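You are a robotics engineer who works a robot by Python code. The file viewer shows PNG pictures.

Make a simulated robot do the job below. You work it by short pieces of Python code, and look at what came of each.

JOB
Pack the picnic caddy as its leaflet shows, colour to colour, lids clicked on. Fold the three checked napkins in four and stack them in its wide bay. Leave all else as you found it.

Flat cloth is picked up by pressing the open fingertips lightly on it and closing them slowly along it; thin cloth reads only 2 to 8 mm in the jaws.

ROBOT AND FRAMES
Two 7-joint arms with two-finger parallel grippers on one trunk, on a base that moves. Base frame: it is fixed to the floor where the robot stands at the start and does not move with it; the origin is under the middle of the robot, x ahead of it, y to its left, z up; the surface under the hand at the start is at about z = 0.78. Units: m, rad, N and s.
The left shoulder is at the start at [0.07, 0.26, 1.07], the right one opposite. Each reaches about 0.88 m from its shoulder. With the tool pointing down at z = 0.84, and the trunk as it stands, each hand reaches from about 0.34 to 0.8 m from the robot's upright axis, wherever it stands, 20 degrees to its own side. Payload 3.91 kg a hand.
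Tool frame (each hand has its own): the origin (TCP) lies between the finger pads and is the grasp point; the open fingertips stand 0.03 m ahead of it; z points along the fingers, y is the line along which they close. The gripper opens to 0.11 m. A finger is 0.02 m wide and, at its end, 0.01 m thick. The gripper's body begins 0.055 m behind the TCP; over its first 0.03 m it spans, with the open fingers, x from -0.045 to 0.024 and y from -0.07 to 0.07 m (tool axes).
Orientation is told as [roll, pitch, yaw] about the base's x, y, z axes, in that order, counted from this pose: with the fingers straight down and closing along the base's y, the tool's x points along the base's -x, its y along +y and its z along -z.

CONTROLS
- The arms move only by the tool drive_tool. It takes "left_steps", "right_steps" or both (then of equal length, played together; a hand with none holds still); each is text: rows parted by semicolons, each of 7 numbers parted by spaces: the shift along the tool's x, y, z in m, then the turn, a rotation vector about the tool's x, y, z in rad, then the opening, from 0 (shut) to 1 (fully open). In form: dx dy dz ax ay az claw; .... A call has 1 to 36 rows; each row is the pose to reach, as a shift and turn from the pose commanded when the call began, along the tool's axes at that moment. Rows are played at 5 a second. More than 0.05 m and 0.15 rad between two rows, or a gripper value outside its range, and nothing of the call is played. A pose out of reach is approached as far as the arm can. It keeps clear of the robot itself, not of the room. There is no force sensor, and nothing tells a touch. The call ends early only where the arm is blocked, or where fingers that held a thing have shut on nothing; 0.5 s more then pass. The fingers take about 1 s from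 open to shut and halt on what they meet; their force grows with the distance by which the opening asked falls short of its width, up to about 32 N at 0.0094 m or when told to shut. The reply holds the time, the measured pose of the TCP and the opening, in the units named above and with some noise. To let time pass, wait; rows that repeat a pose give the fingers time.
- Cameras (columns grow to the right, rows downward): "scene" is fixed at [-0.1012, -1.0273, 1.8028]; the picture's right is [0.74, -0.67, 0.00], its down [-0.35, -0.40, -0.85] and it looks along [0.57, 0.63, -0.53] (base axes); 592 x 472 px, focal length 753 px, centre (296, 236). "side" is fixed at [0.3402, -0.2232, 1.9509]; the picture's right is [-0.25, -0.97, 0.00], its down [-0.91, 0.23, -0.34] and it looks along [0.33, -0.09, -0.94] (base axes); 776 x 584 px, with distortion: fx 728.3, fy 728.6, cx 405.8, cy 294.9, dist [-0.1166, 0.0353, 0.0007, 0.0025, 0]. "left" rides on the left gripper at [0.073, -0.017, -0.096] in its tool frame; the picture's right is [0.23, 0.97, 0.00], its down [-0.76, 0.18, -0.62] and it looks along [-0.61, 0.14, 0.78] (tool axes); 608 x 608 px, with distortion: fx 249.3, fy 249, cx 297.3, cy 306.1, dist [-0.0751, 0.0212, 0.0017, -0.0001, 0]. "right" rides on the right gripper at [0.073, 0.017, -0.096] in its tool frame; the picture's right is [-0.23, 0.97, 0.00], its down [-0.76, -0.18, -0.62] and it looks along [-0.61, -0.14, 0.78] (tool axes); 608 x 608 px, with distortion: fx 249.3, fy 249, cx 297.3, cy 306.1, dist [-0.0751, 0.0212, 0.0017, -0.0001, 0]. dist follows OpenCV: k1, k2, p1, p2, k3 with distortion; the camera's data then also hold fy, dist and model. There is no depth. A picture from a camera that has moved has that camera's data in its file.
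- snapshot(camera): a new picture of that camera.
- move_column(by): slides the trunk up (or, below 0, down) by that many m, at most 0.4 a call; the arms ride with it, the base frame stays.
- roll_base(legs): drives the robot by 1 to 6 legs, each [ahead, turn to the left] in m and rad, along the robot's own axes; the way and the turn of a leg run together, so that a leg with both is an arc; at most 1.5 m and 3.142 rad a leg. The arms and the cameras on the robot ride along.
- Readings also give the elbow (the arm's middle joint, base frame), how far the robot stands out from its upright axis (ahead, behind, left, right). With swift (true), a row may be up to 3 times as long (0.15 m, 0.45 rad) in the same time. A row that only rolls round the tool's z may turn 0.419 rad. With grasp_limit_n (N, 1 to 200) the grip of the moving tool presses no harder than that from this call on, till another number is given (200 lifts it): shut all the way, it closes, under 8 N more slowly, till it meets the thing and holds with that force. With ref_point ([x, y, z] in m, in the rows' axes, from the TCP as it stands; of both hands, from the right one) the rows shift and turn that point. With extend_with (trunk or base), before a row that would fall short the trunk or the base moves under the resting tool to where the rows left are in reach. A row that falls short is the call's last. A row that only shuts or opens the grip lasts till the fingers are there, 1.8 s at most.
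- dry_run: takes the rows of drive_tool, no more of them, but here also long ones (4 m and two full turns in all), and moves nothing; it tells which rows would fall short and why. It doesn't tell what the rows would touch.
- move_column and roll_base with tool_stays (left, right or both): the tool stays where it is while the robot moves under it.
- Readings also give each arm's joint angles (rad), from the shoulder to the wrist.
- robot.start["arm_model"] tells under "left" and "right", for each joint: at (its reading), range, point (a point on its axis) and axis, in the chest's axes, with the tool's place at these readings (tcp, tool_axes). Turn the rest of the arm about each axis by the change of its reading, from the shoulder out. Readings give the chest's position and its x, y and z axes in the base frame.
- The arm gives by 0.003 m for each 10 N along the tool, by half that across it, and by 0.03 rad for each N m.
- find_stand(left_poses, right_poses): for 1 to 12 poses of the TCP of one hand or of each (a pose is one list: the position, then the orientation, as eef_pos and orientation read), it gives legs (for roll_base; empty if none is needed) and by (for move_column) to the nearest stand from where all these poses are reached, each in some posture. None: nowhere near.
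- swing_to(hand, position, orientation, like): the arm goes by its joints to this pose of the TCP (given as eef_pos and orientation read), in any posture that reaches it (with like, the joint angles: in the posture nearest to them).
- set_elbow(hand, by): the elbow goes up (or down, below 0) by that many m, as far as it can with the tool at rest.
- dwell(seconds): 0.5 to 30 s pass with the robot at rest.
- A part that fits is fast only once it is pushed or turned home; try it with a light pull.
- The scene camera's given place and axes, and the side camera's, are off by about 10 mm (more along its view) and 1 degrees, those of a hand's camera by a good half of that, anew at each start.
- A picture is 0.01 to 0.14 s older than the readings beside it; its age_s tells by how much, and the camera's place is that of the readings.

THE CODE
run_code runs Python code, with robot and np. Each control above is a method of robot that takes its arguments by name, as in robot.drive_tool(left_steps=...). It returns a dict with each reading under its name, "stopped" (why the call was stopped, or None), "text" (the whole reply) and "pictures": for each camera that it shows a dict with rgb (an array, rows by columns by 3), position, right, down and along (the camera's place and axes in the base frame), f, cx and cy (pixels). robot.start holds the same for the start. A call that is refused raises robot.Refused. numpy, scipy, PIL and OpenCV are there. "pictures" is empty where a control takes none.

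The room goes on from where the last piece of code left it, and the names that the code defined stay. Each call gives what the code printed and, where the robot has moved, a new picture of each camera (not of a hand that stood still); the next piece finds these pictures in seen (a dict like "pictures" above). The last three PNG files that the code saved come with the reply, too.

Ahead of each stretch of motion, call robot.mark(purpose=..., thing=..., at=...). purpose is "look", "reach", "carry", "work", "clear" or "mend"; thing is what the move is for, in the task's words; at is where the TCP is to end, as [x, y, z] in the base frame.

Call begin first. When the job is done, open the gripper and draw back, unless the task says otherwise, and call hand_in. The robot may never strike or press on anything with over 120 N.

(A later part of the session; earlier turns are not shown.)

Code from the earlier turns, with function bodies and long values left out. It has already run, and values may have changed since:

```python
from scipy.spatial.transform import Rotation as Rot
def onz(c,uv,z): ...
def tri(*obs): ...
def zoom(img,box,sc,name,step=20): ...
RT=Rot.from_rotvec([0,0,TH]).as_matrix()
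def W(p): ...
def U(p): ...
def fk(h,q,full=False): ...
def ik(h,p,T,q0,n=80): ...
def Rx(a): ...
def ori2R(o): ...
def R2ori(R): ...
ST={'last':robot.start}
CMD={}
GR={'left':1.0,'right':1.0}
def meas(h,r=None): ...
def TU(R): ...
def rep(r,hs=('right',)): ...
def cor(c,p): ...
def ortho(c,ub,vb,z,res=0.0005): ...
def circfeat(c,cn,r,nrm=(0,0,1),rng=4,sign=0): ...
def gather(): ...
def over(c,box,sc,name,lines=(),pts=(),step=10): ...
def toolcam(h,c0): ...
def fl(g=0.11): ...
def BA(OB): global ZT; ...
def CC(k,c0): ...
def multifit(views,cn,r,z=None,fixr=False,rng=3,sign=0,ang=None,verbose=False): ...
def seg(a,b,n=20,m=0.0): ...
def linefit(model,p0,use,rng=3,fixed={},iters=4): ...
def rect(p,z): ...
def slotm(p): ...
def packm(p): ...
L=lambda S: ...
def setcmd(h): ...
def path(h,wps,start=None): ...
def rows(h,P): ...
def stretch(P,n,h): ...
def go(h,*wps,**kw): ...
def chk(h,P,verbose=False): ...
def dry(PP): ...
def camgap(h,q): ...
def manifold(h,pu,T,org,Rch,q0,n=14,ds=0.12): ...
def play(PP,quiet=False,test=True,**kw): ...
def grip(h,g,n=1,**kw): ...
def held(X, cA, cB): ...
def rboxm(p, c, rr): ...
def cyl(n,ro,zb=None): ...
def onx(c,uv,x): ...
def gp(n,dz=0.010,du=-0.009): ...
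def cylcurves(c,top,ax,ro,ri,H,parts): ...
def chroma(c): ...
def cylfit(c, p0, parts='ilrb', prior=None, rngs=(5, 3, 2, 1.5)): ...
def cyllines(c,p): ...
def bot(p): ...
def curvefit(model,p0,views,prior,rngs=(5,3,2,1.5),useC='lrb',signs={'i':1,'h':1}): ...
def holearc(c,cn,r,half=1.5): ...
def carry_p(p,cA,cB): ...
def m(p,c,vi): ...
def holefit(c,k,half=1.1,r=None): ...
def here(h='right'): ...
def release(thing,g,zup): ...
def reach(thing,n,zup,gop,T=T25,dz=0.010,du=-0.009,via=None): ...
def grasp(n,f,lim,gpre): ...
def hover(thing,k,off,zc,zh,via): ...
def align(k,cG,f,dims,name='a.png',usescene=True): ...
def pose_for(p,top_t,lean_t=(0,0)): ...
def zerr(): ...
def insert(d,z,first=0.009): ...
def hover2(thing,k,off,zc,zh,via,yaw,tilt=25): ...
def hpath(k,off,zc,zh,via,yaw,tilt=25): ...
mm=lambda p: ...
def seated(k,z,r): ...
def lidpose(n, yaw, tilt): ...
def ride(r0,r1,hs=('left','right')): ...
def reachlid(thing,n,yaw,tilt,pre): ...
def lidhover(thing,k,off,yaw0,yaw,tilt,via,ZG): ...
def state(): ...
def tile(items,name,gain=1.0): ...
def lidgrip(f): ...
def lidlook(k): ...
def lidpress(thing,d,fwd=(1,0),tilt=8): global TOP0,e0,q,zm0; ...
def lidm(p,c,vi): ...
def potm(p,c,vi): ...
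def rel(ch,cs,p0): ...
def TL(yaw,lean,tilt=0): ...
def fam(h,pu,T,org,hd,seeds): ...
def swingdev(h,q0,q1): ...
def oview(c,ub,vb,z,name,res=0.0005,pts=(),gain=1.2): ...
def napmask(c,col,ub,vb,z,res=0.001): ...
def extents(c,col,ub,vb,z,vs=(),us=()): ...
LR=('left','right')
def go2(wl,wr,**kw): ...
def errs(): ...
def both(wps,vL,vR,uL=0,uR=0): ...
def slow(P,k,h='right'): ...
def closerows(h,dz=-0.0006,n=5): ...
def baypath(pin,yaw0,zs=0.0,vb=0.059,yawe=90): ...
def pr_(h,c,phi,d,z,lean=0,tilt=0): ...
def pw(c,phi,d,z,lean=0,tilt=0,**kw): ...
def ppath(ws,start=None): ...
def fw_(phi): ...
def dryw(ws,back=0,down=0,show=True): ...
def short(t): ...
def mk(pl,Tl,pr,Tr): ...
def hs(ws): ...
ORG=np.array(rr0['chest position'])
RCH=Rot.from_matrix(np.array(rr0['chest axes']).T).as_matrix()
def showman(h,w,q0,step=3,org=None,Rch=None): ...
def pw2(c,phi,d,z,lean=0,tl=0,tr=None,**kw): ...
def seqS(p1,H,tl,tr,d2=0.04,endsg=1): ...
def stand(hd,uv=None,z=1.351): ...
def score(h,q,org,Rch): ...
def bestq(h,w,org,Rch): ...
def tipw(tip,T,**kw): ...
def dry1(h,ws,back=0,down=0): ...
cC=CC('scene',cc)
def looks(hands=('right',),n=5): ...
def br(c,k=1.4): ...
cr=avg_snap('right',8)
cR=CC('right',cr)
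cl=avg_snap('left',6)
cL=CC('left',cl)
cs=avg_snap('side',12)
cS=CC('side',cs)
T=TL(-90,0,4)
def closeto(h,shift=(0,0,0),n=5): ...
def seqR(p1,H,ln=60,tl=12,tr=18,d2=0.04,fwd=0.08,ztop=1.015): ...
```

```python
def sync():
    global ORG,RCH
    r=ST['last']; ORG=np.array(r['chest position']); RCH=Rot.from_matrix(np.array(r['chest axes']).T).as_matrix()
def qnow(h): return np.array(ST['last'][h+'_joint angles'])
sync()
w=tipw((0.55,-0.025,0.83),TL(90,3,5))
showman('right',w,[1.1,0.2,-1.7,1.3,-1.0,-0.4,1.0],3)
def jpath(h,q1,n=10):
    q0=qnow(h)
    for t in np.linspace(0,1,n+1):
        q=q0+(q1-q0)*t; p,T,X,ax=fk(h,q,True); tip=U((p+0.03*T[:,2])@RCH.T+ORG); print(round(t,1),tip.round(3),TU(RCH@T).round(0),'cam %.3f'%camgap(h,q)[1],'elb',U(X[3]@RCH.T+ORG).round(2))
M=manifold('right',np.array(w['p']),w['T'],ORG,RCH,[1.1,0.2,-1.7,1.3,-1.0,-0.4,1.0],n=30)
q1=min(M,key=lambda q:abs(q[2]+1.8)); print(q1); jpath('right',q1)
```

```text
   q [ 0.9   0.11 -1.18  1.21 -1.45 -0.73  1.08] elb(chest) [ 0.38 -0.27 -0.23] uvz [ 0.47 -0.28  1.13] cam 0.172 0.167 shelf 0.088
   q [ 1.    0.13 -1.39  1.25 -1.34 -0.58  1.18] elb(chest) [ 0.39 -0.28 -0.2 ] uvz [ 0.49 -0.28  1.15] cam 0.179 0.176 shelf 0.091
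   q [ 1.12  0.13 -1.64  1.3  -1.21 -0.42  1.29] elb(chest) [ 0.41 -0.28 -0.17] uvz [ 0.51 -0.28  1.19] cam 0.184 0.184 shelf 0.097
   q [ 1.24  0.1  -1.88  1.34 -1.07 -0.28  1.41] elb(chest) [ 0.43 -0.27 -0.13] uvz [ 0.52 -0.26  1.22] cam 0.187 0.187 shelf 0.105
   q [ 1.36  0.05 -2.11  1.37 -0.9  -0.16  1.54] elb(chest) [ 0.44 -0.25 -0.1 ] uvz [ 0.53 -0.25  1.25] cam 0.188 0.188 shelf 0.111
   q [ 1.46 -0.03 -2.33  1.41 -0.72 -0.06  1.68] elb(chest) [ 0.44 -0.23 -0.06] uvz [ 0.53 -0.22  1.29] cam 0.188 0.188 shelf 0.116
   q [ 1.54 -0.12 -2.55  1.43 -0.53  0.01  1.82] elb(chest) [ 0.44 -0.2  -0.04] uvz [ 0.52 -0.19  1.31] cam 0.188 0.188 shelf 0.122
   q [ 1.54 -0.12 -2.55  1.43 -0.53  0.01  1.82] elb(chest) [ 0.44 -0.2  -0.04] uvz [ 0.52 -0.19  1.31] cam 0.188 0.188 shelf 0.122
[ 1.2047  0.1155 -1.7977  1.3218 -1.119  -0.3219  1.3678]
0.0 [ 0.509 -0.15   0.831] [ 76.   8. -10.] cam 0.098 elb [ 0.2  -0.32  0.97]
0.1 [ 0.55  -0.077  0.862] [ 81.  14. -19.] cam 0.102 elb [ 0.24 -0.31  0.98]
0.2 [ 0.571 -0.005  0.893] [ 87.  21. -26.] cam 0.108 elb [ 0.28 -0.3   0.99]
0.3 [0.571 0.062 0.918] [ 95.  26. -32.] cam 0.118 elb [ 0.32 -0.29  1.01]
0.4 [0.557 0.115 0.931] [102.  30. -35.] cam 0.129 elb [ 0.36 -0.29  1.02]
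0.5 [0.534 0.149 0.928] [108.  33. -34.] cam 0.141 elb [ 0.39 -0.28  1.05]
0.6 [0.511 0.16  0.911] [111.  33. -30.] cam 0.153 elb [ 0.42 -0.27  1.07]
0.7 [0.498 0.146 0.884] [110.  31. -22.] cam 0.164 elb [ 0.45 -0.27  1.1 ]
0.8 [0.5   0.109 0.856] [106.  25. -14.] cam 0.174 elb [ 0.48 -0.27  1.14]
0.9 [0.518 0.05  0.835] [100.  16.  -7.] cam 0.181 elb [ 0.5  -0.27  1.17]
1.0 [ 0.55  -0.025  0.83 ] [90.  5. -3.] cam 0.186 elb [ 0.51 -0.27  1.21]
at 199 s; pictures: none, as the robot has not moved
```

```python
def follow(h,P,q):
    for p,Q,g in P:
        q,ok=ik(h,(p-ORG)@RCH,RCH.T@Q,q)
    return q,ok
for tip,T in [((0.51,-0.15,0.83),TL(75,10,6)),((0.55,-0.12,0.83),TL(80,15,10)),((0.56,-0.08,0.83),TL(85,12,12)),((0.55,-0.06,0.83),TL(85,15,15))]:
    w=tipw(tip,T); q,ok=follow('right',path('right',[w]),qnow('right')); print(tip,ok); showman('right',w,q,8)
```

```text
(0.51, -0.15, 0.83) True
   q [ 0.29  0.23 -0.95  1.79  1.45 -1.8  -1.59] elb(chest) [ 0.19 -0.32 -0.35] uvz [ 0.3  -0.36  1.  ] cam 0.121 0.108 shelf 0.224
   q [ 0.1   0.13 -0.6   1.87  0.76 -1.7  -1.25] elb(chest) [ 0.13 -0.29 -0.37] uvz [ 0.24 -0.35  0.98] cam 0.112 0.111 shelf 0.224
   q [ 0.01 -0.   -0.27  1.9  -0.02 -1.68 -0.83] elb(chest) [ 0.1  -0.25 -0.38] uvz [ 0.2  -0.31  0.97] cam 0.097 0.097 shelf 0.224
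   q [ 0.02 -0.17  0.06  1.87 -0.79 -1.71 -0.41] elb(chest) [ 0.11 -0.2  -0.37] uvz [ 0.19 -0.26  0.98] cam 0.086 0.086 shelf 0.224
   q [ 0.13 -0.34  0.38  1.79 -1.45 -1.8  -0.09] elb(chest) [ 0.14 -0.14 -0.35] uvz [ 0.22 -0.2   1.  ] cam 0.078 0.078 shelf 0.224
(0.55, -0.12, 0.83) True
   q [ 0.2  -0.1  -0.49  1.67  1.45 -1.52 -2.17] elb(chest) [ 0.17 -0.21 -0.36] uvz [ 0.26 -0.25  0.99] cam 0.159 0.153 shelf 0.209
   q [ 0.11 -0.04 -0.44  1.77  0.79 -1.54 -1.56] elb(chest) [ 0.14 -0.23 -0.37] uvz [ 0.23 -0.28  0.98] cam 0.135 0.135 shelf 0.209
   q [ 0.06 -0.04 -0.27  1.8   0.04 -1.54 -0.99] elb(chest) [ 0.12 -0.24 -0.38] uvz [ 0.21 -0.29  0.98] cam 0.112 0.112 shelf 0.209
   q [ 0.09 -0.07 -0.08  1.77 -0.71 -1.54 -0.43] elb(chest) [ 0.14 -0.23 -0.37] uvz [ 0.23 -0.28  0.98] cam 0.099 0.099 shelf 0.209
   q [ 0.2  -0.07  0.01  1.68 -1.41 -1.53  0.2 ] elb(chest) [ 0.18 -0.23 -0.36] uvz [ 0.27 -0.28  0.99] cam 0.104 0.103 shelf 0.205
   q [ 0.21 -0.06 -0.    1.67 -1.45 -1.52  0.24] elb(chest) [ 0.18 -0.24 -0.36] uvz [ 0.27 -0.28  0.99] cam 0.105 0.104 shelf 0.202
(0.56, -0.08, 0.83) True
   q [ 0.27 -0.23 -0.39  1.53  1.45 -1.51 -2.33] elb(chest) [ 0.2  -0.16 -0.34] uvz [ 0.27 -0.21  1.01] cam 0.165 0.161 shelf 0.188
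   q [ 0.19 -0.14 -0.42  1.64  0.84 -1.56 -1.72] elb(chest) [ 0.17 -0.2  -0.36] uvz [ 0.25 -0.24  0.99] cam 0.140 0.140 shelf 0.188
   q [ 0.14 -0.13 -0.26  1.69  0.1  -1.56 -1.14] elb(chest) [ 0.15 -0.2  -0.37] uvz [ 0.23 -0.26  0.98] cam 0.116 0.116 shelf 0.188
   q [ 0.16 -0.14 -0.08  1.66 -0.65 -1.56 -0.57] elb(chest) [ 0.16 -0.2  -0.36] uvz [ 0.25 -0.25  0.99] cam 0.099 0.099 shelf 0.188
   q [ 0.27 -0.12 -0.01  1.55 -1.34 -1.53  0.07] elb(chest) [ 0.2  -0.21 -0.35] uvz [ 0.29 -0.26  1.  ] cam 0.101 0.101 shelf 0.188
   q [ 0.3  -0.1  -0.04  1.53 -1.45 -1.51  0.21] elb(chest) [ 0.21 -0.22 -0.35] uvz [ 0.3  -0.26  1.  ] cam 0.106 0.104 shelf 0.178
(0.55, -0.06, 0.83) True
   q [ 0.88  0.39 -1.41  1.65 -1.02 -0.81  1.12] elb(chest) [ 0.35 -0.38 -0.23] uvz [ 0.47 -0.38  1.12] cam 0.170 0.170 shelf 0.147
   q [ 0.5   0.25 -0.74  1.61 -1.26 -1.1   0.72] elb(chest) [ 0.27 -0.33 -0.32] uvz [ 0.38 -0.36  1.04] cam 0.146 0.145 shelf 0.159
   q [ 0.25 -0.01 -0.23  1.62 -1.16 -1.39  0.11] elb(chest) [ 0.19 -0.25 -0.36] uvz [ 0.28 -0.29  0.99] cam 0.112 0.112 shelf 0.204
   q [ 0.12 -0.11 -0.19  1.7  -0.54 -1.47 -0.58] elb(chest) [ 0.15 -0.21 -0.37] uvz [ 0.23 -0.27  0.98] cam 0.106 0.106 shelf 0.208
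   q [ 0.09 -0.15 -0.3   1.72  0.18 -1.47 -1.2 ] elb(chest) [ 0.13 -0.19 -0.37] uvz [ 0.22 -0.25  0.98] cam 0.124 0.124 shelf 0.208
   q [ 0.13 -0.23 -0.36  1.67  0.87 -1.44 -1.85] elb(chest) [ 0.15 -0.16 -0.36] uvz [ 0.22 -0.22  0.99] cam 0.151 0.151 shelf 0.208
   q [ 0.17 -0.38 -0.22  1.61  1.23 -1.35 -2.34] elb(chest) [ 0.16 -0.11 -0.34] uvz [ 0.23 -0.16  1.01] cam 0.171 0.171 shelf 0.208
at 199 s; pictures: none, as the robot has not moved
```

```python
robot.mark(purpose='mend',thing='red checked napkin',at=list(W((0.545,-0.05,0.86))))
go('right',tipw((0.553,-0.04,0.83),TL(86,18,20),v=0.03))
r=robot.set_elbow(hand='right',by=0.21); rep(r); print(r['text'][:200]); setcmd('right')
looks(LR)
zoom(br(cr,1.3),(170,150,450,370),4.2,'a.png',10)
```

```text
dry(5): every row is in reach
t 201.2 stopped None chest [ 0.0467 -0.0864  1.3507] base [0.0142, -0.0972, -0.12]
  right uvz [ 0.5422 -0.0504  0.8575] yaw/tilt/roll [ 92.5   20.11 -19.42] gap 0.0394 q [0.072, -0.148, -0.204, 1.71, -0.307, -1.358, -0.848] elb [ 0.2105 -0.2556  0.98  ] ('err', array([-0.0014, -0.0001,  0.0009]))
["right joints allow a turn about the tool's z of: [0.0, -4.538]"]
t 204.0 stopped None chest [ 0.0465 -0.0865  1.3509] base [0.0142, -0.0972, -0.12]
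  right uvz [ 0.5424 -0.0514  0.8574] yaw/tilt/roll [ 92.9   20.23 -19.42] gap 0.0394 q [0.953, 0.408, -1.599, 1.677, -0.756, -0.782, 1.045] elb [ 0.479  -0.3875  1.142 ] ('err', array([-0.0012, -0.0012,  0.0008]))
clock: 204.0
left_eef_pos: [0.557, 0.0016, 0.8447]
left_orientation: [0.052, -0.066, -1.894]
left_finger_gap: 0.0027
left_joint angles: [1.222, 0.349, -1.854, 1.351, -1.019, -0.223, 0.771]
left_elbow:
at 204 s; pictures: scene, right, side, a.png
```

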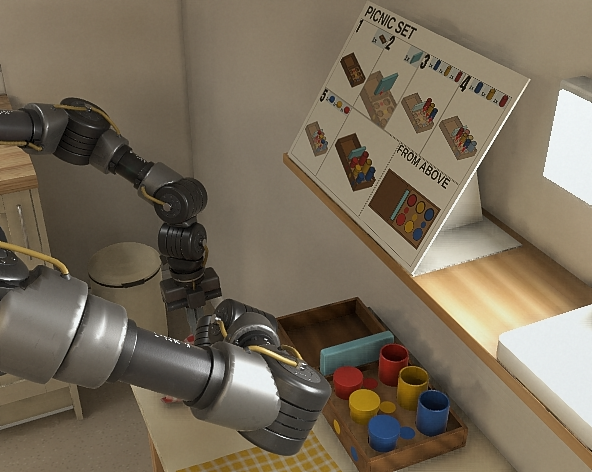

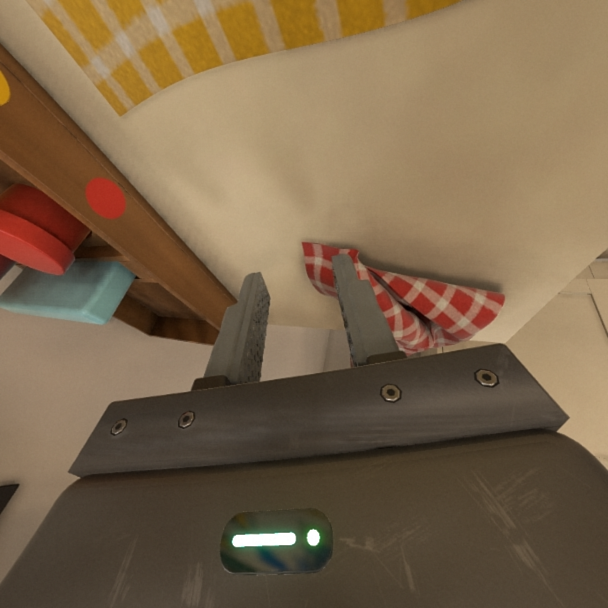

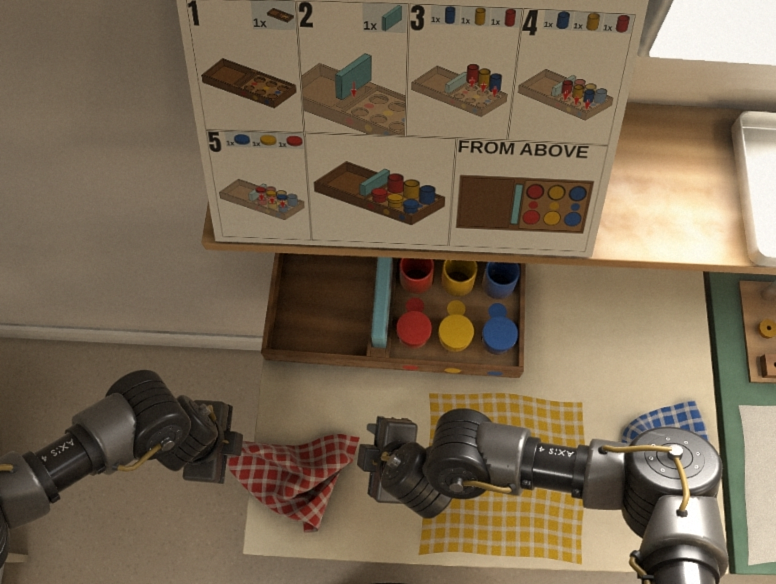

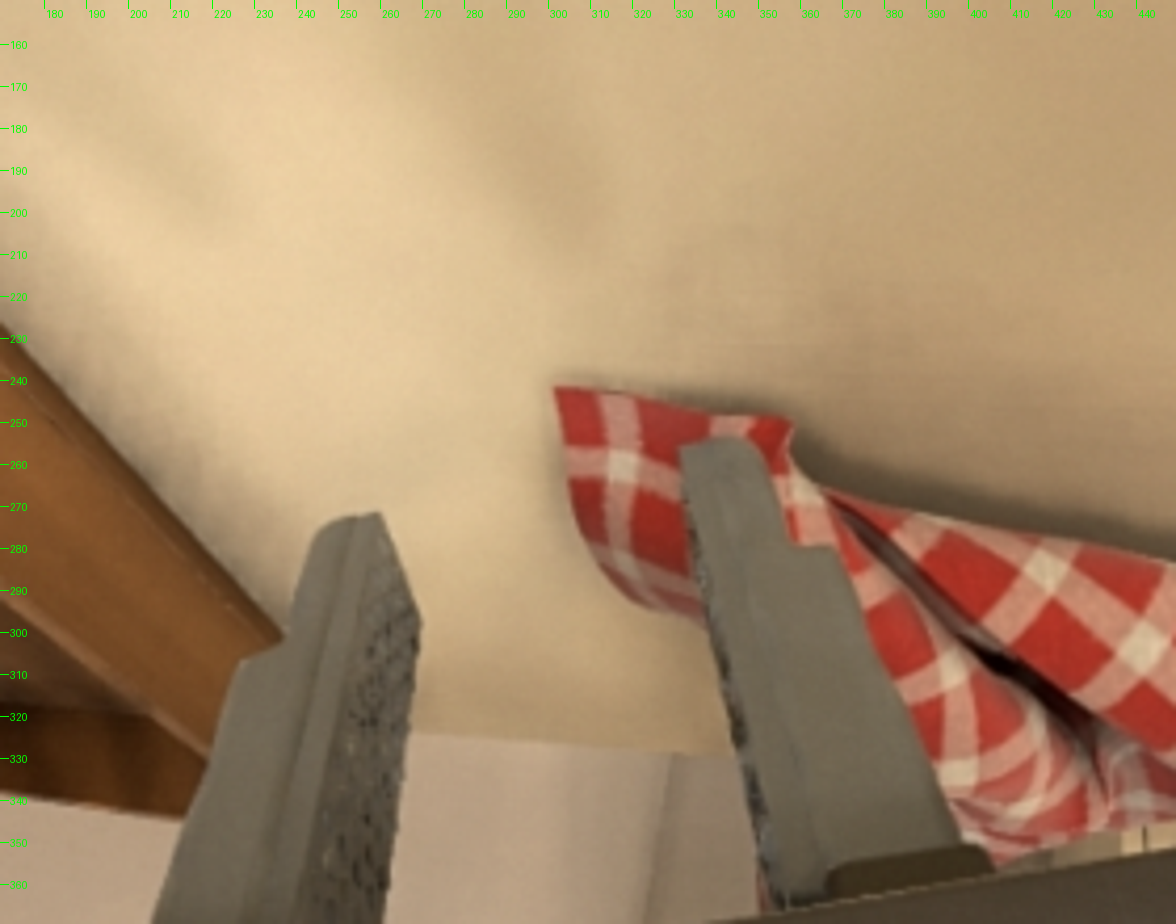

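```python
sync()
for a,b in [((301.3,241.3),(358.8,437.3)),((358.5,250),(354,460))]:
    X,e=tri((cR,np.array(a,float)),(cS,np.array(b,float))); print(U(X).round(4),e,U(onz(cR,np.array(a,float),0.781)).round(4))
for p1 in (-20,15,22,30):
  for H in ((0.53,0.01),(0.51,0.01)):
    print(p1,H,short(dryw(seqR(p1,np.array(H),ln=55,ztop=1.01)[:-1],0,0,False)))
```

```text
[ 0.5682 -0.0193  0.7808] [0.0006, 0.0006] [ 0.5687 -0.0197  0.781 ]
[ 0.5279 -0.0148  0.7867] [0.0027, 0.0027] [ 0.5263 -0.0085  0.781 ]
-20 (0.53, 0.01) l[9] joint 3 at its end 0.007/0.017 | r[5,6] joint 2, 5, 7 at its end 0.031/0.087
-20 (0.51, 0.01) r[5,6,7] joint 2, 5, 7 at its end 0.042/0.14
15 (0.53, 0.01) l[13] BODY 0.023/0.0
15 (0.51, 0.01) r[14] joint 5, 7 at its end 0.021/0.035
22 (0.53, 0.01) l[13] joint 3 at its end 0.007/0.0
22 (0.51, 0.01) OK
30 (0.53, 0.01) OK
30 (0.51, 0.01) l[5] joint 3, 5 at its end 0.012/0.07
at 204 s; pictures: scene, side
```

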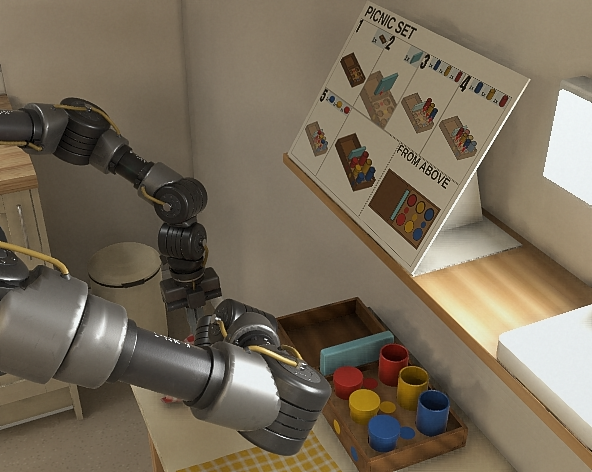

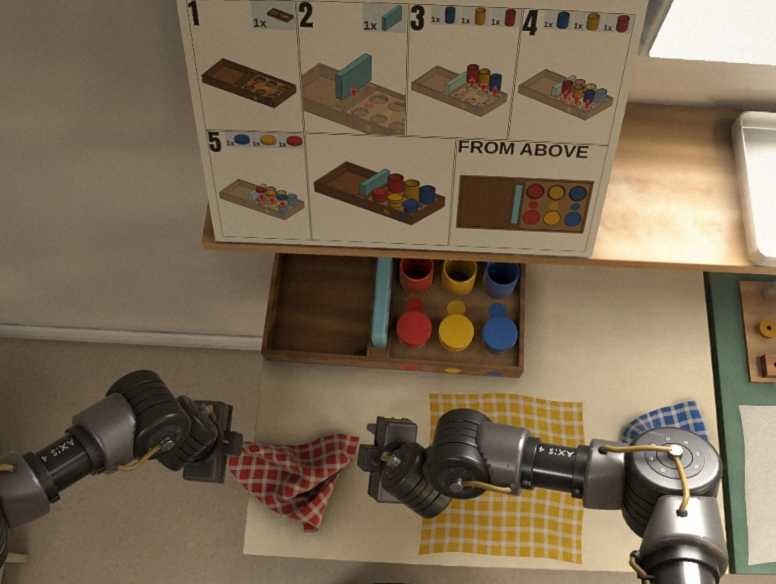

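```python
robot.mark(purpose='mend',thing='red checked napkin',at=list(W((0.545,-0.007,0.81))))
T=TL(90,-3,4)
go('right',tipw((0.558,-0.012,0.803),TL(90,2,7),g=0.031,v=0.02,r=0.008),tipw((0.559,-0.007,0.787),T,g=0.031,v=0.012))
e=U(meas('right')[0]-CMD['right'][0]); print('err',e)
setcmd('right')
go('right',tipw((0.559,-0.007,0.7788),T,g=0.031,v=0.006))
play({'right':closeto('right',(-0.011,0,-0.0004))},test=False)
PP=ppath([pw2((0.548,0.075),-2,0.094,0.845,10,5,v=0.016)])
play(PP)
looks(LR)
zoom(br(cr,1.3),(170,150,450,370),4.2,'a.png',10)
```

```text
dry(6): every row is in reach
t 205.6 stopped None chest [ 0.0467 -0.0862  1.3506] base [0.0142, -0.0972, -0.12]
  right uvz [ 0.5607 -0.0081  0.8171] yaw/tilt/roll [89.52  4.13  3.09] gap 0.0315 q [1.058, -0.01, -1.59, 0.881, -1.182, -0.298, 1.026] elb [ 0.4831 -0.2259  1.165 ] ('err', array([0.0001, 0.0009, 0.0002]))
["right joints allow a turn about the tool's z of: [3.142, -4.712]"]
err [0.0001 0.0009 0.0002]
dry(2): every row is in reach
t 206.5 stopped None chest [ 0.0459 -0.0865  1.3507] base [0.0142, -0.0972, -0.12]
  right uvz [ 0.5606 -0.0094  0.8116] yaw/tilt/roll [89.93  3.5   2.92] gap 0.0311 q [1.052, -0.024, -1.602, 0.848, -1.173, -0.293, 1.004] elb [ 0.4806 -0.2215  1.163 ] ('err', array([ 0.    , -0.0004,  0.0029]))
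["right joints allow a turn about the tool's z of: [3.316, -4.538]"]
t 207.9 stopped None chest [ 0.0461 -0.0864  1.3506] base [0.0142, -0.0972, -0.12]
  right uvz [ 0.551  -0.0091  0.8111] yaw/tilt/roll [89.81  3.72  2.69] gap 0.0017 q [1.04, -0.005, -1.593, 0.913, -1.176, -0.326, 1.042] elb [ 0.48   -0.2291  1.159 ] ('err', array([0.0014, 0.    , 0.0028]))
["right joints allow a turn about the tool's z of: [3.142, -4.712]"]
dry(5): every row is in reach
t 209.9 stopped None chest [ 0.0468 -0.0863  1.3508] base [0.0143, -0.0972, -0.12]
  left uvz [0.5458 0.1717 0.8743] yaw/tilt/roll [-92.56   4.7    9.68] gap 0.0027 q [1.258, 0.393, -1.829, 1.461, -0.976, -0.307, 0.763] elb [0.3732 0.3667 1.232 ] ('err', array([-0.0004, -0.0001, -0.0001]))
  right uvz [ 0.539  -0.0217  0.8743] yaw/tilt/roll [89.01  4.93 -9.97] gap 0.0017 q [1.105, 0.127, -1.606, 1.421, -1.279, -0.606, 1.429] elb [ 0.5021 -0.2765  1.179 ] ('err', array([-0.0005, -0.0003, -0.0001]))
["left joints allow a turn about the tool's z of: [4.014, -2.618]", "right joints allow a turn about the tool's z of: [1.571, -4.887]"]
at 210 s; pictures: scene, right, left, side, a.png
```

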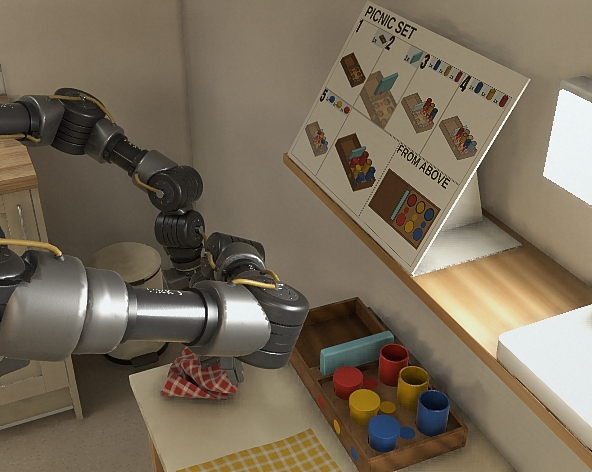

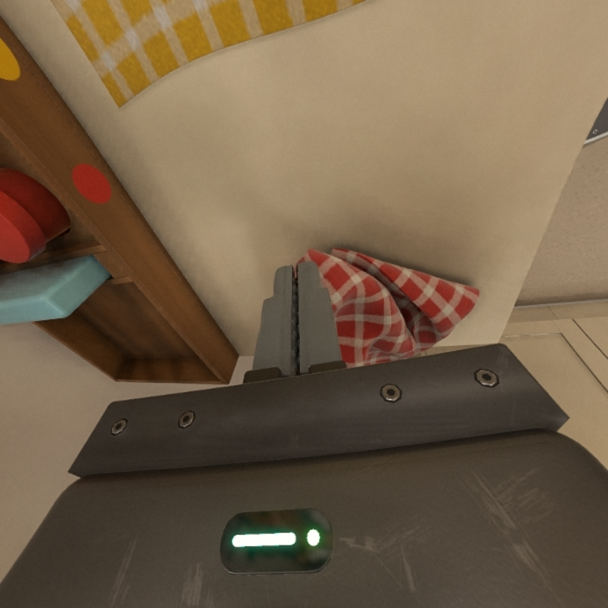

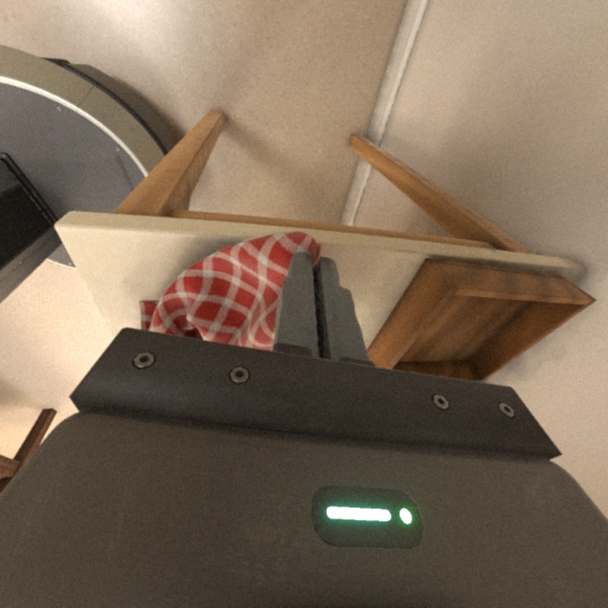

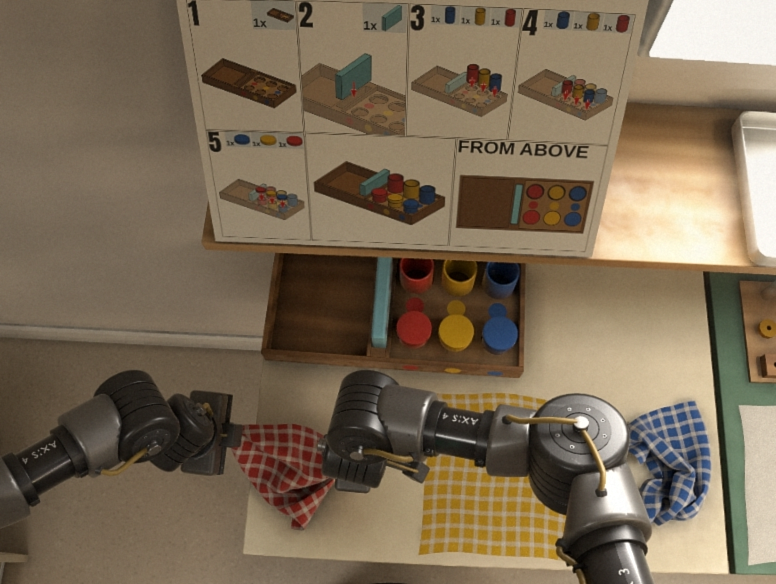

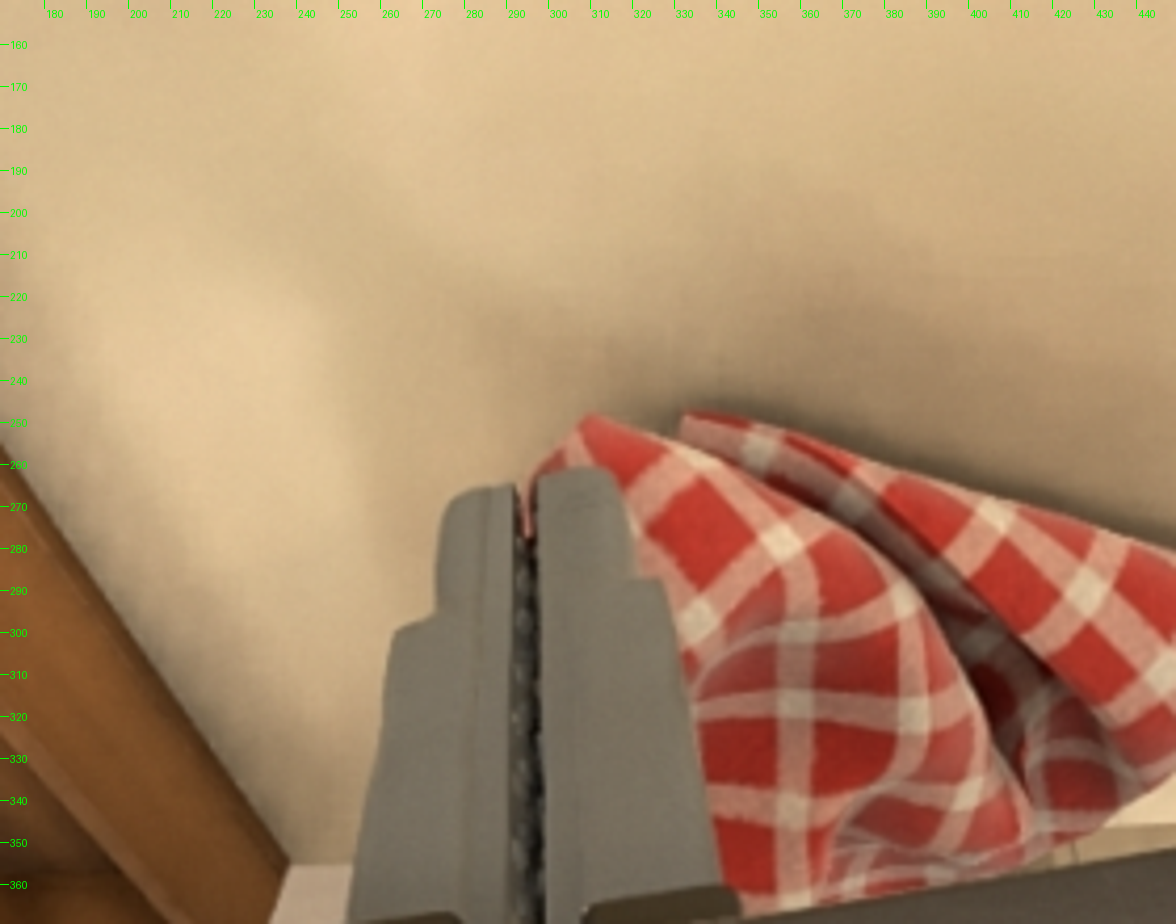

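```python
P1=27; f1=fw_(P1); g1=np.array([-f1[1],f1[0]]); H=np.array([0.527,0.006])
robot.mark(purpose='mend',thing='red checked napkin',at=list(W((0.60,0.045,1.02))))
PP=ppath([pw2((0.57,0.06),12,0.099,0.93,33,5,v=0.022,r=0.03),pw2(H+0.088*f1,P1,0.103,1.012,55,5,v=0.022)])
for h in LR: chk(h,PP[h])
play(PP)
looks(LR)
tile([(cl,(100,100,500,400),1.6),(cr,(100,100,500,400),1.6)],'a.png',1.2)
```

```text
rows 10 bad [9] margin 0.02 shelf 0.154 elbow z 1.24
rows 10 bad [] margin 0.29 shelf 0.101 elbow z 1.21
dry(10): every row is in reach
t 213.0 stopped None chest [ 0.047  -0.0863  1.3518] base [0.0142, -0.0972, -0.12]
  left uvz [0.5361 0.1287 1.0289] yaw/tilt/roll [-67.07   2.69  54.77] gap 0.0027 q [1.744, -0.333, -2.56, 2.021, -1.442, -0.812, 2.85] elb [0.4345 0.1163 1.387 ] ('err', array([ 0.0005, -0.0002, -0.0002]))
  right uvz [ 0.6311 -0.0586  1.0288] yaw/tilt/roll [121.09   2.58 -54.89] gap 0.0017 q [1.37, 0.522, -1.943, 1.967, -0.258, -1.03, 0.443] elb [ 0.5267 -0.4201  1.273 ] ('err', array([-0.0004,  0.0007, -0.0003]))
["left joints allow a turn about the tool's z of: [5.76, -0.175]", "right joints allow a turn about the tool's z of: [4.363, -3.84]"]
at 214 s; pictures: scene, right, left, side, a.png
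```

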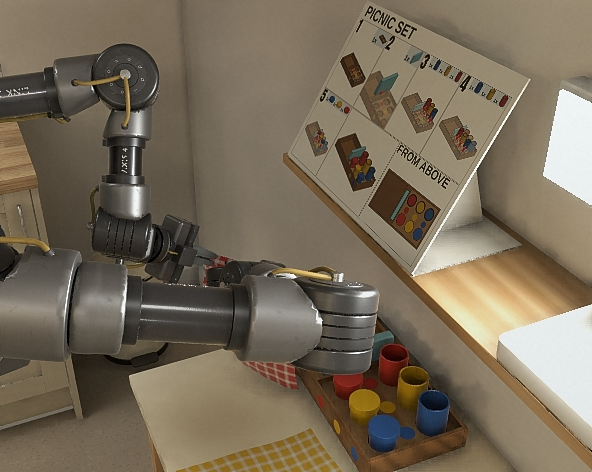

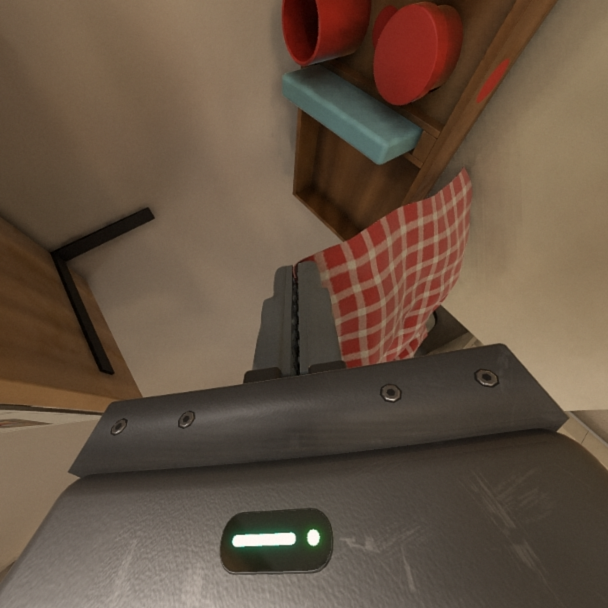

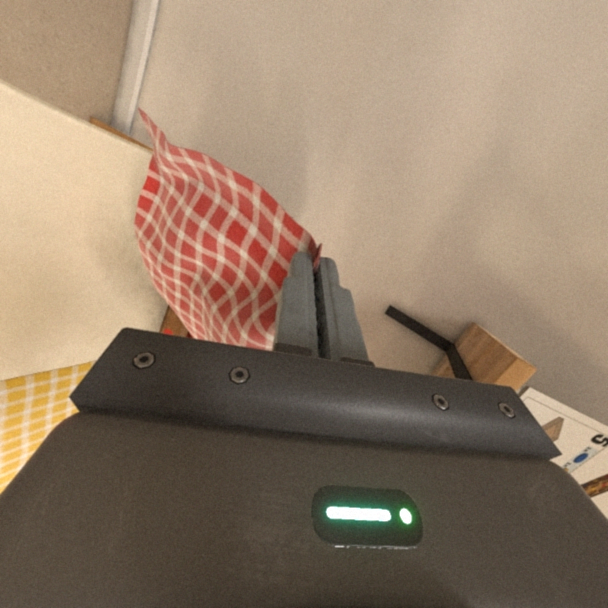

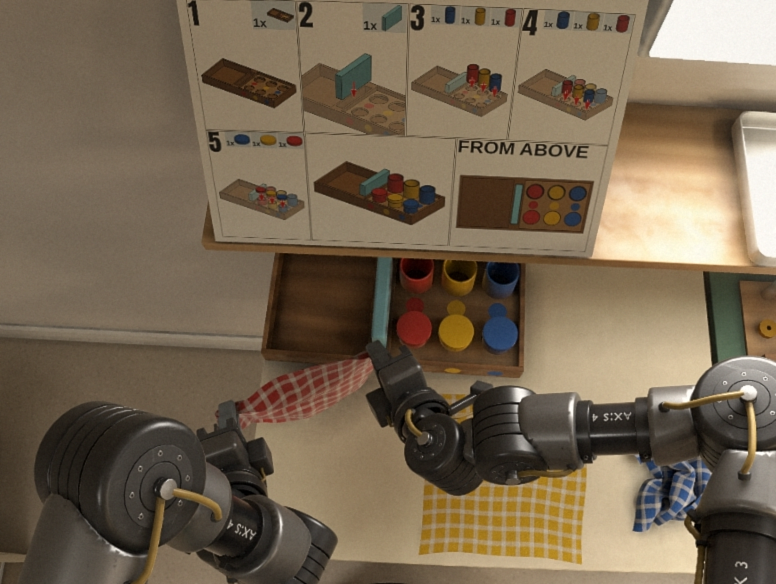

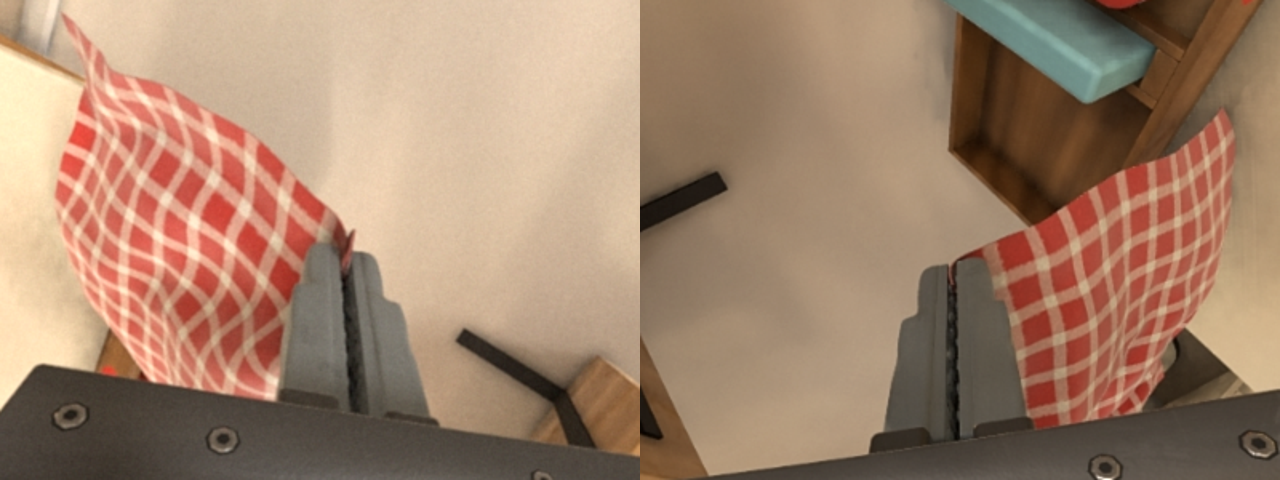

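```python
zoom(br(cs,1.5),(200,330,400,450),6,'a.png',10)
zoom(br(cl,1.2),(120,95,340,360),4,'b.png',10)
zoom(br(cr,1.3),(280,155,490,380),4.5,'c.png',10)
for z in (0.781,0.79,0.80):
    print(z,'R corner',U(onz(cR,np.array((466,168.)),z)).round(3),'L corner',U(onz(cL,np.array((139,109.)),z)).round(3),'L belly',U(onz(cL,np.array((135,225.)),z)).round(3),'R belly',U(onz(cR,np.array((461,272.)),z)).round(3))
print(tri((cR,np.array((466,168.))),(cC,np.array((298,389.)))),)
X,e=tri((cR,np.array((466,168.))),(cC,np.array((298,389.)))); print(U(X))
```

```text
0.781 R corner [ 0.666 -0.023  0.781] L corner [0.571 0.18  0.781] L belly [0.598 0.07  0.781] R belly [0.592 0.079 0.781]
0.79 R corner [ 0.663 -0.028  0.79 ] L corner [0.566 0.18  0.79 ] L belly [0.593 0.073 0.79 ] R belly [0.592 0.071 0.79 ]
0.8 R corner [ 0.661 -0.033  0.8  ] L corner [0.561 0.179 0.8  ] L belly [0.586 0.076 0.8  ] R belly [0.592 0.062 0.8  ]
(array([ 0.6276, -0.2306,  0.7745]), [0.0013, 0.0013])
[ 0.6683 -0.0204  0.7745]
at 214 s; pictures: a.png, b.png, c.png
```

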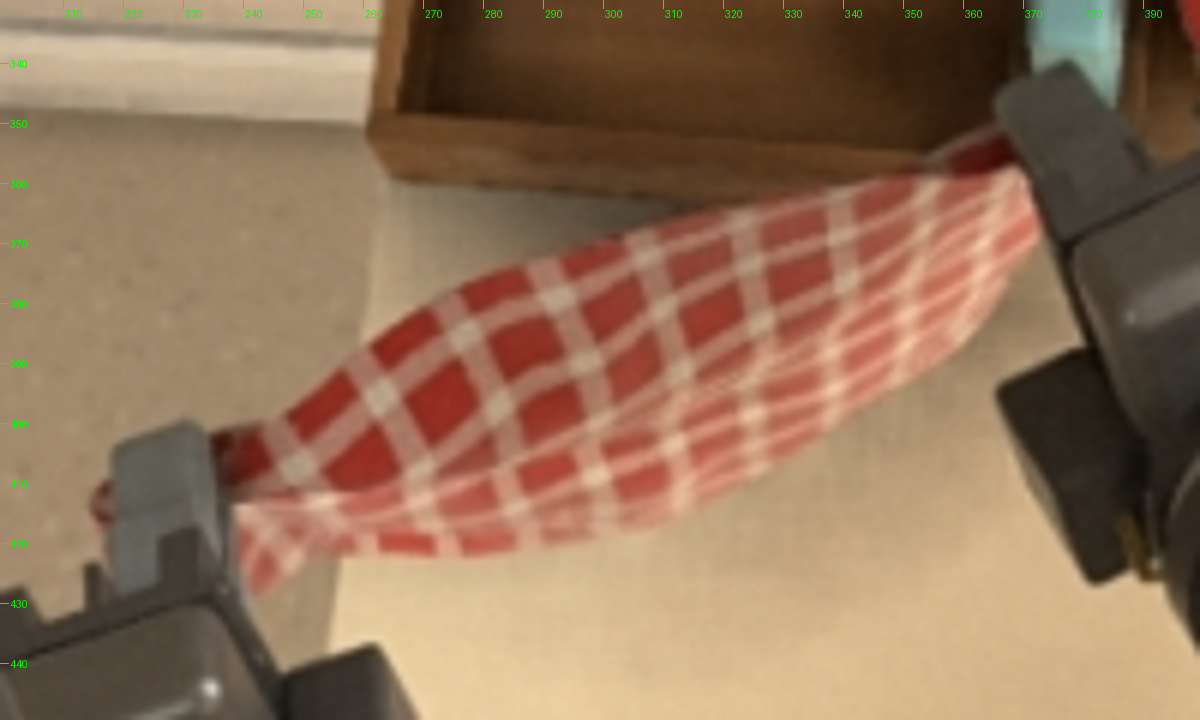

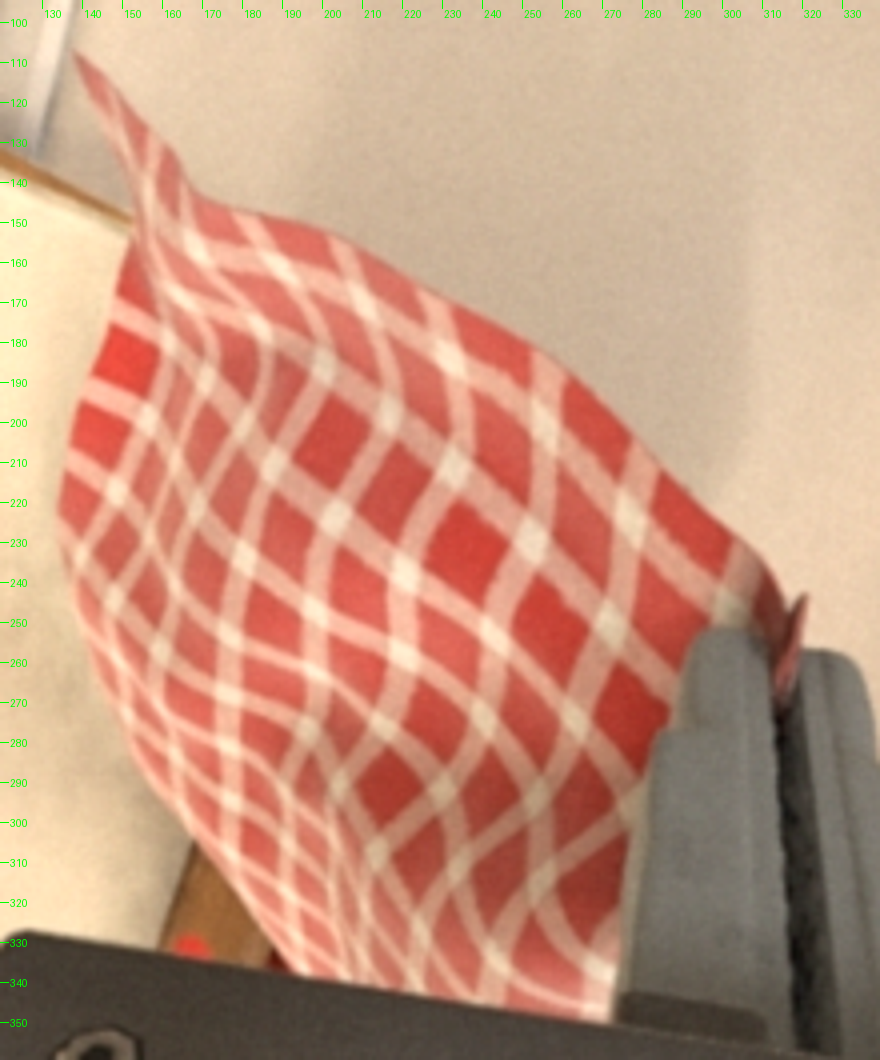

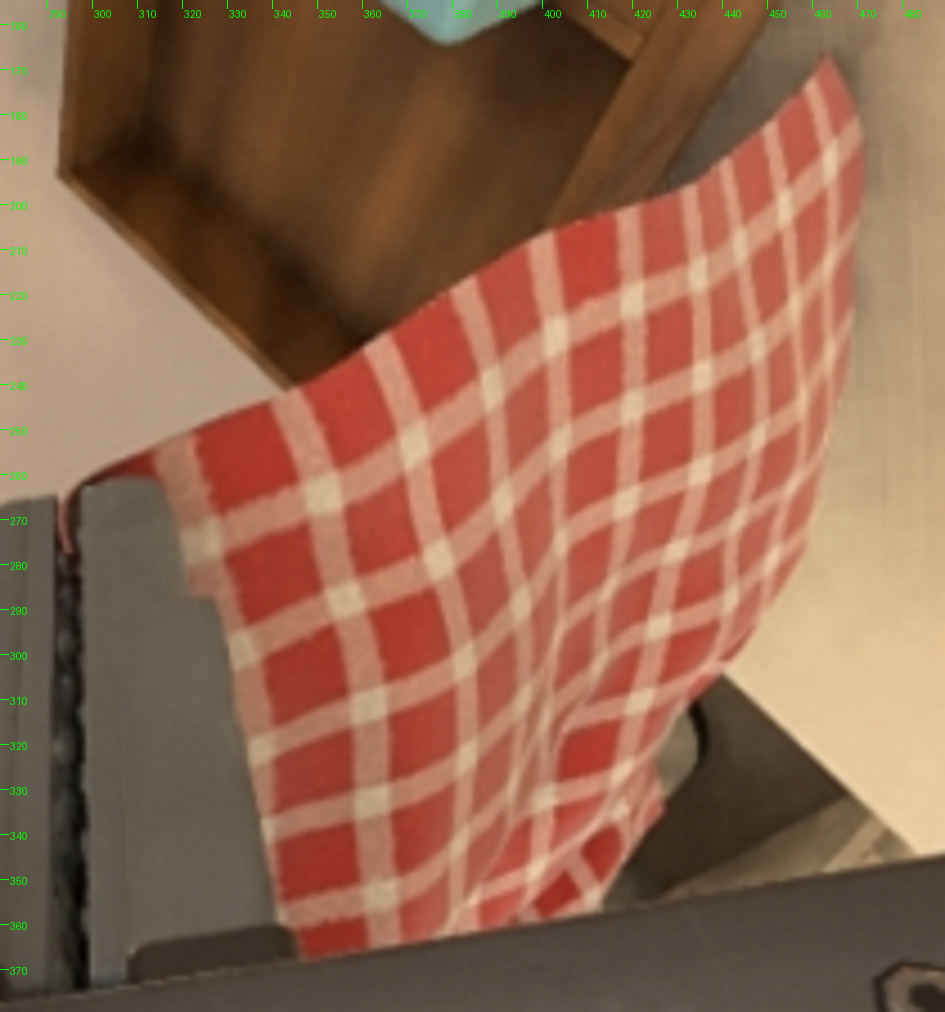

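```python
robot.mark(purpose='work',thing='red checked napkin',at=list(W(np.r_[H-0.07*f1,0.925])))
PP=ppath([pw2(H+0.058*f1,P1,0.1065,1.014,46,5,v=0.010,r=0.012),pw2(H+0.0*f1,P1,0.107,0.962,32,5,v=0.014,r=0.02),pw2(H-0.068*f1,P1,0.107,0.897,16,5,v=0.014)])
for h in LR: chk(h,PP[h])
play(PP)
looks(LR)
oview(cS,(0.38,0.70),(-0.16,0.2),0.781,'a.png',res=0.00035,gain=1.5)
```

```text
rows 15 bad [] margin 0.02 shelf 0.201 elbow z 1.30
rows 15 bad [] margin 0.46 shelf 0.109 elbow z 1.26
dry(15): every row is in reach
t 217.6 stopped None chest [ 0.0467 -0.0866  1.3497] base [0.0143, -0.0972, -0.12]
  left uvz [0.4095 0.0684 0.9259] yaw/tilt/roll [-64.37   4.58  15.99] gap 0.0027 q [1.51, -0.01, -2.227, 2.073, -1.141, -0.62, 2.321] elb [0.4365 0.2307 1.308 ] ('err', array([ 0.0002, -0.0007,  0.0002]))
  right uvz [ 0.5083 -0.1266  0.9261] yaw/tilt/roll [118.74   4.53 -16.1 ] gap 0.0017 q [1.34, 0.449, -1.911, 1.998, -1.045, -0.6, 1.141] elb [ 0.5305 -0.3935  1.259 ] ('err', array([-0.0005, -0.0003,  0.0004]))
["left joints allow a turn about the tool's z of: [5.411, -0.698]", "right joints allow a turn about the tool's z of: [1.92, -4.189]"]
at 218 s; pictures: scene, right, left, side, a.png
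```

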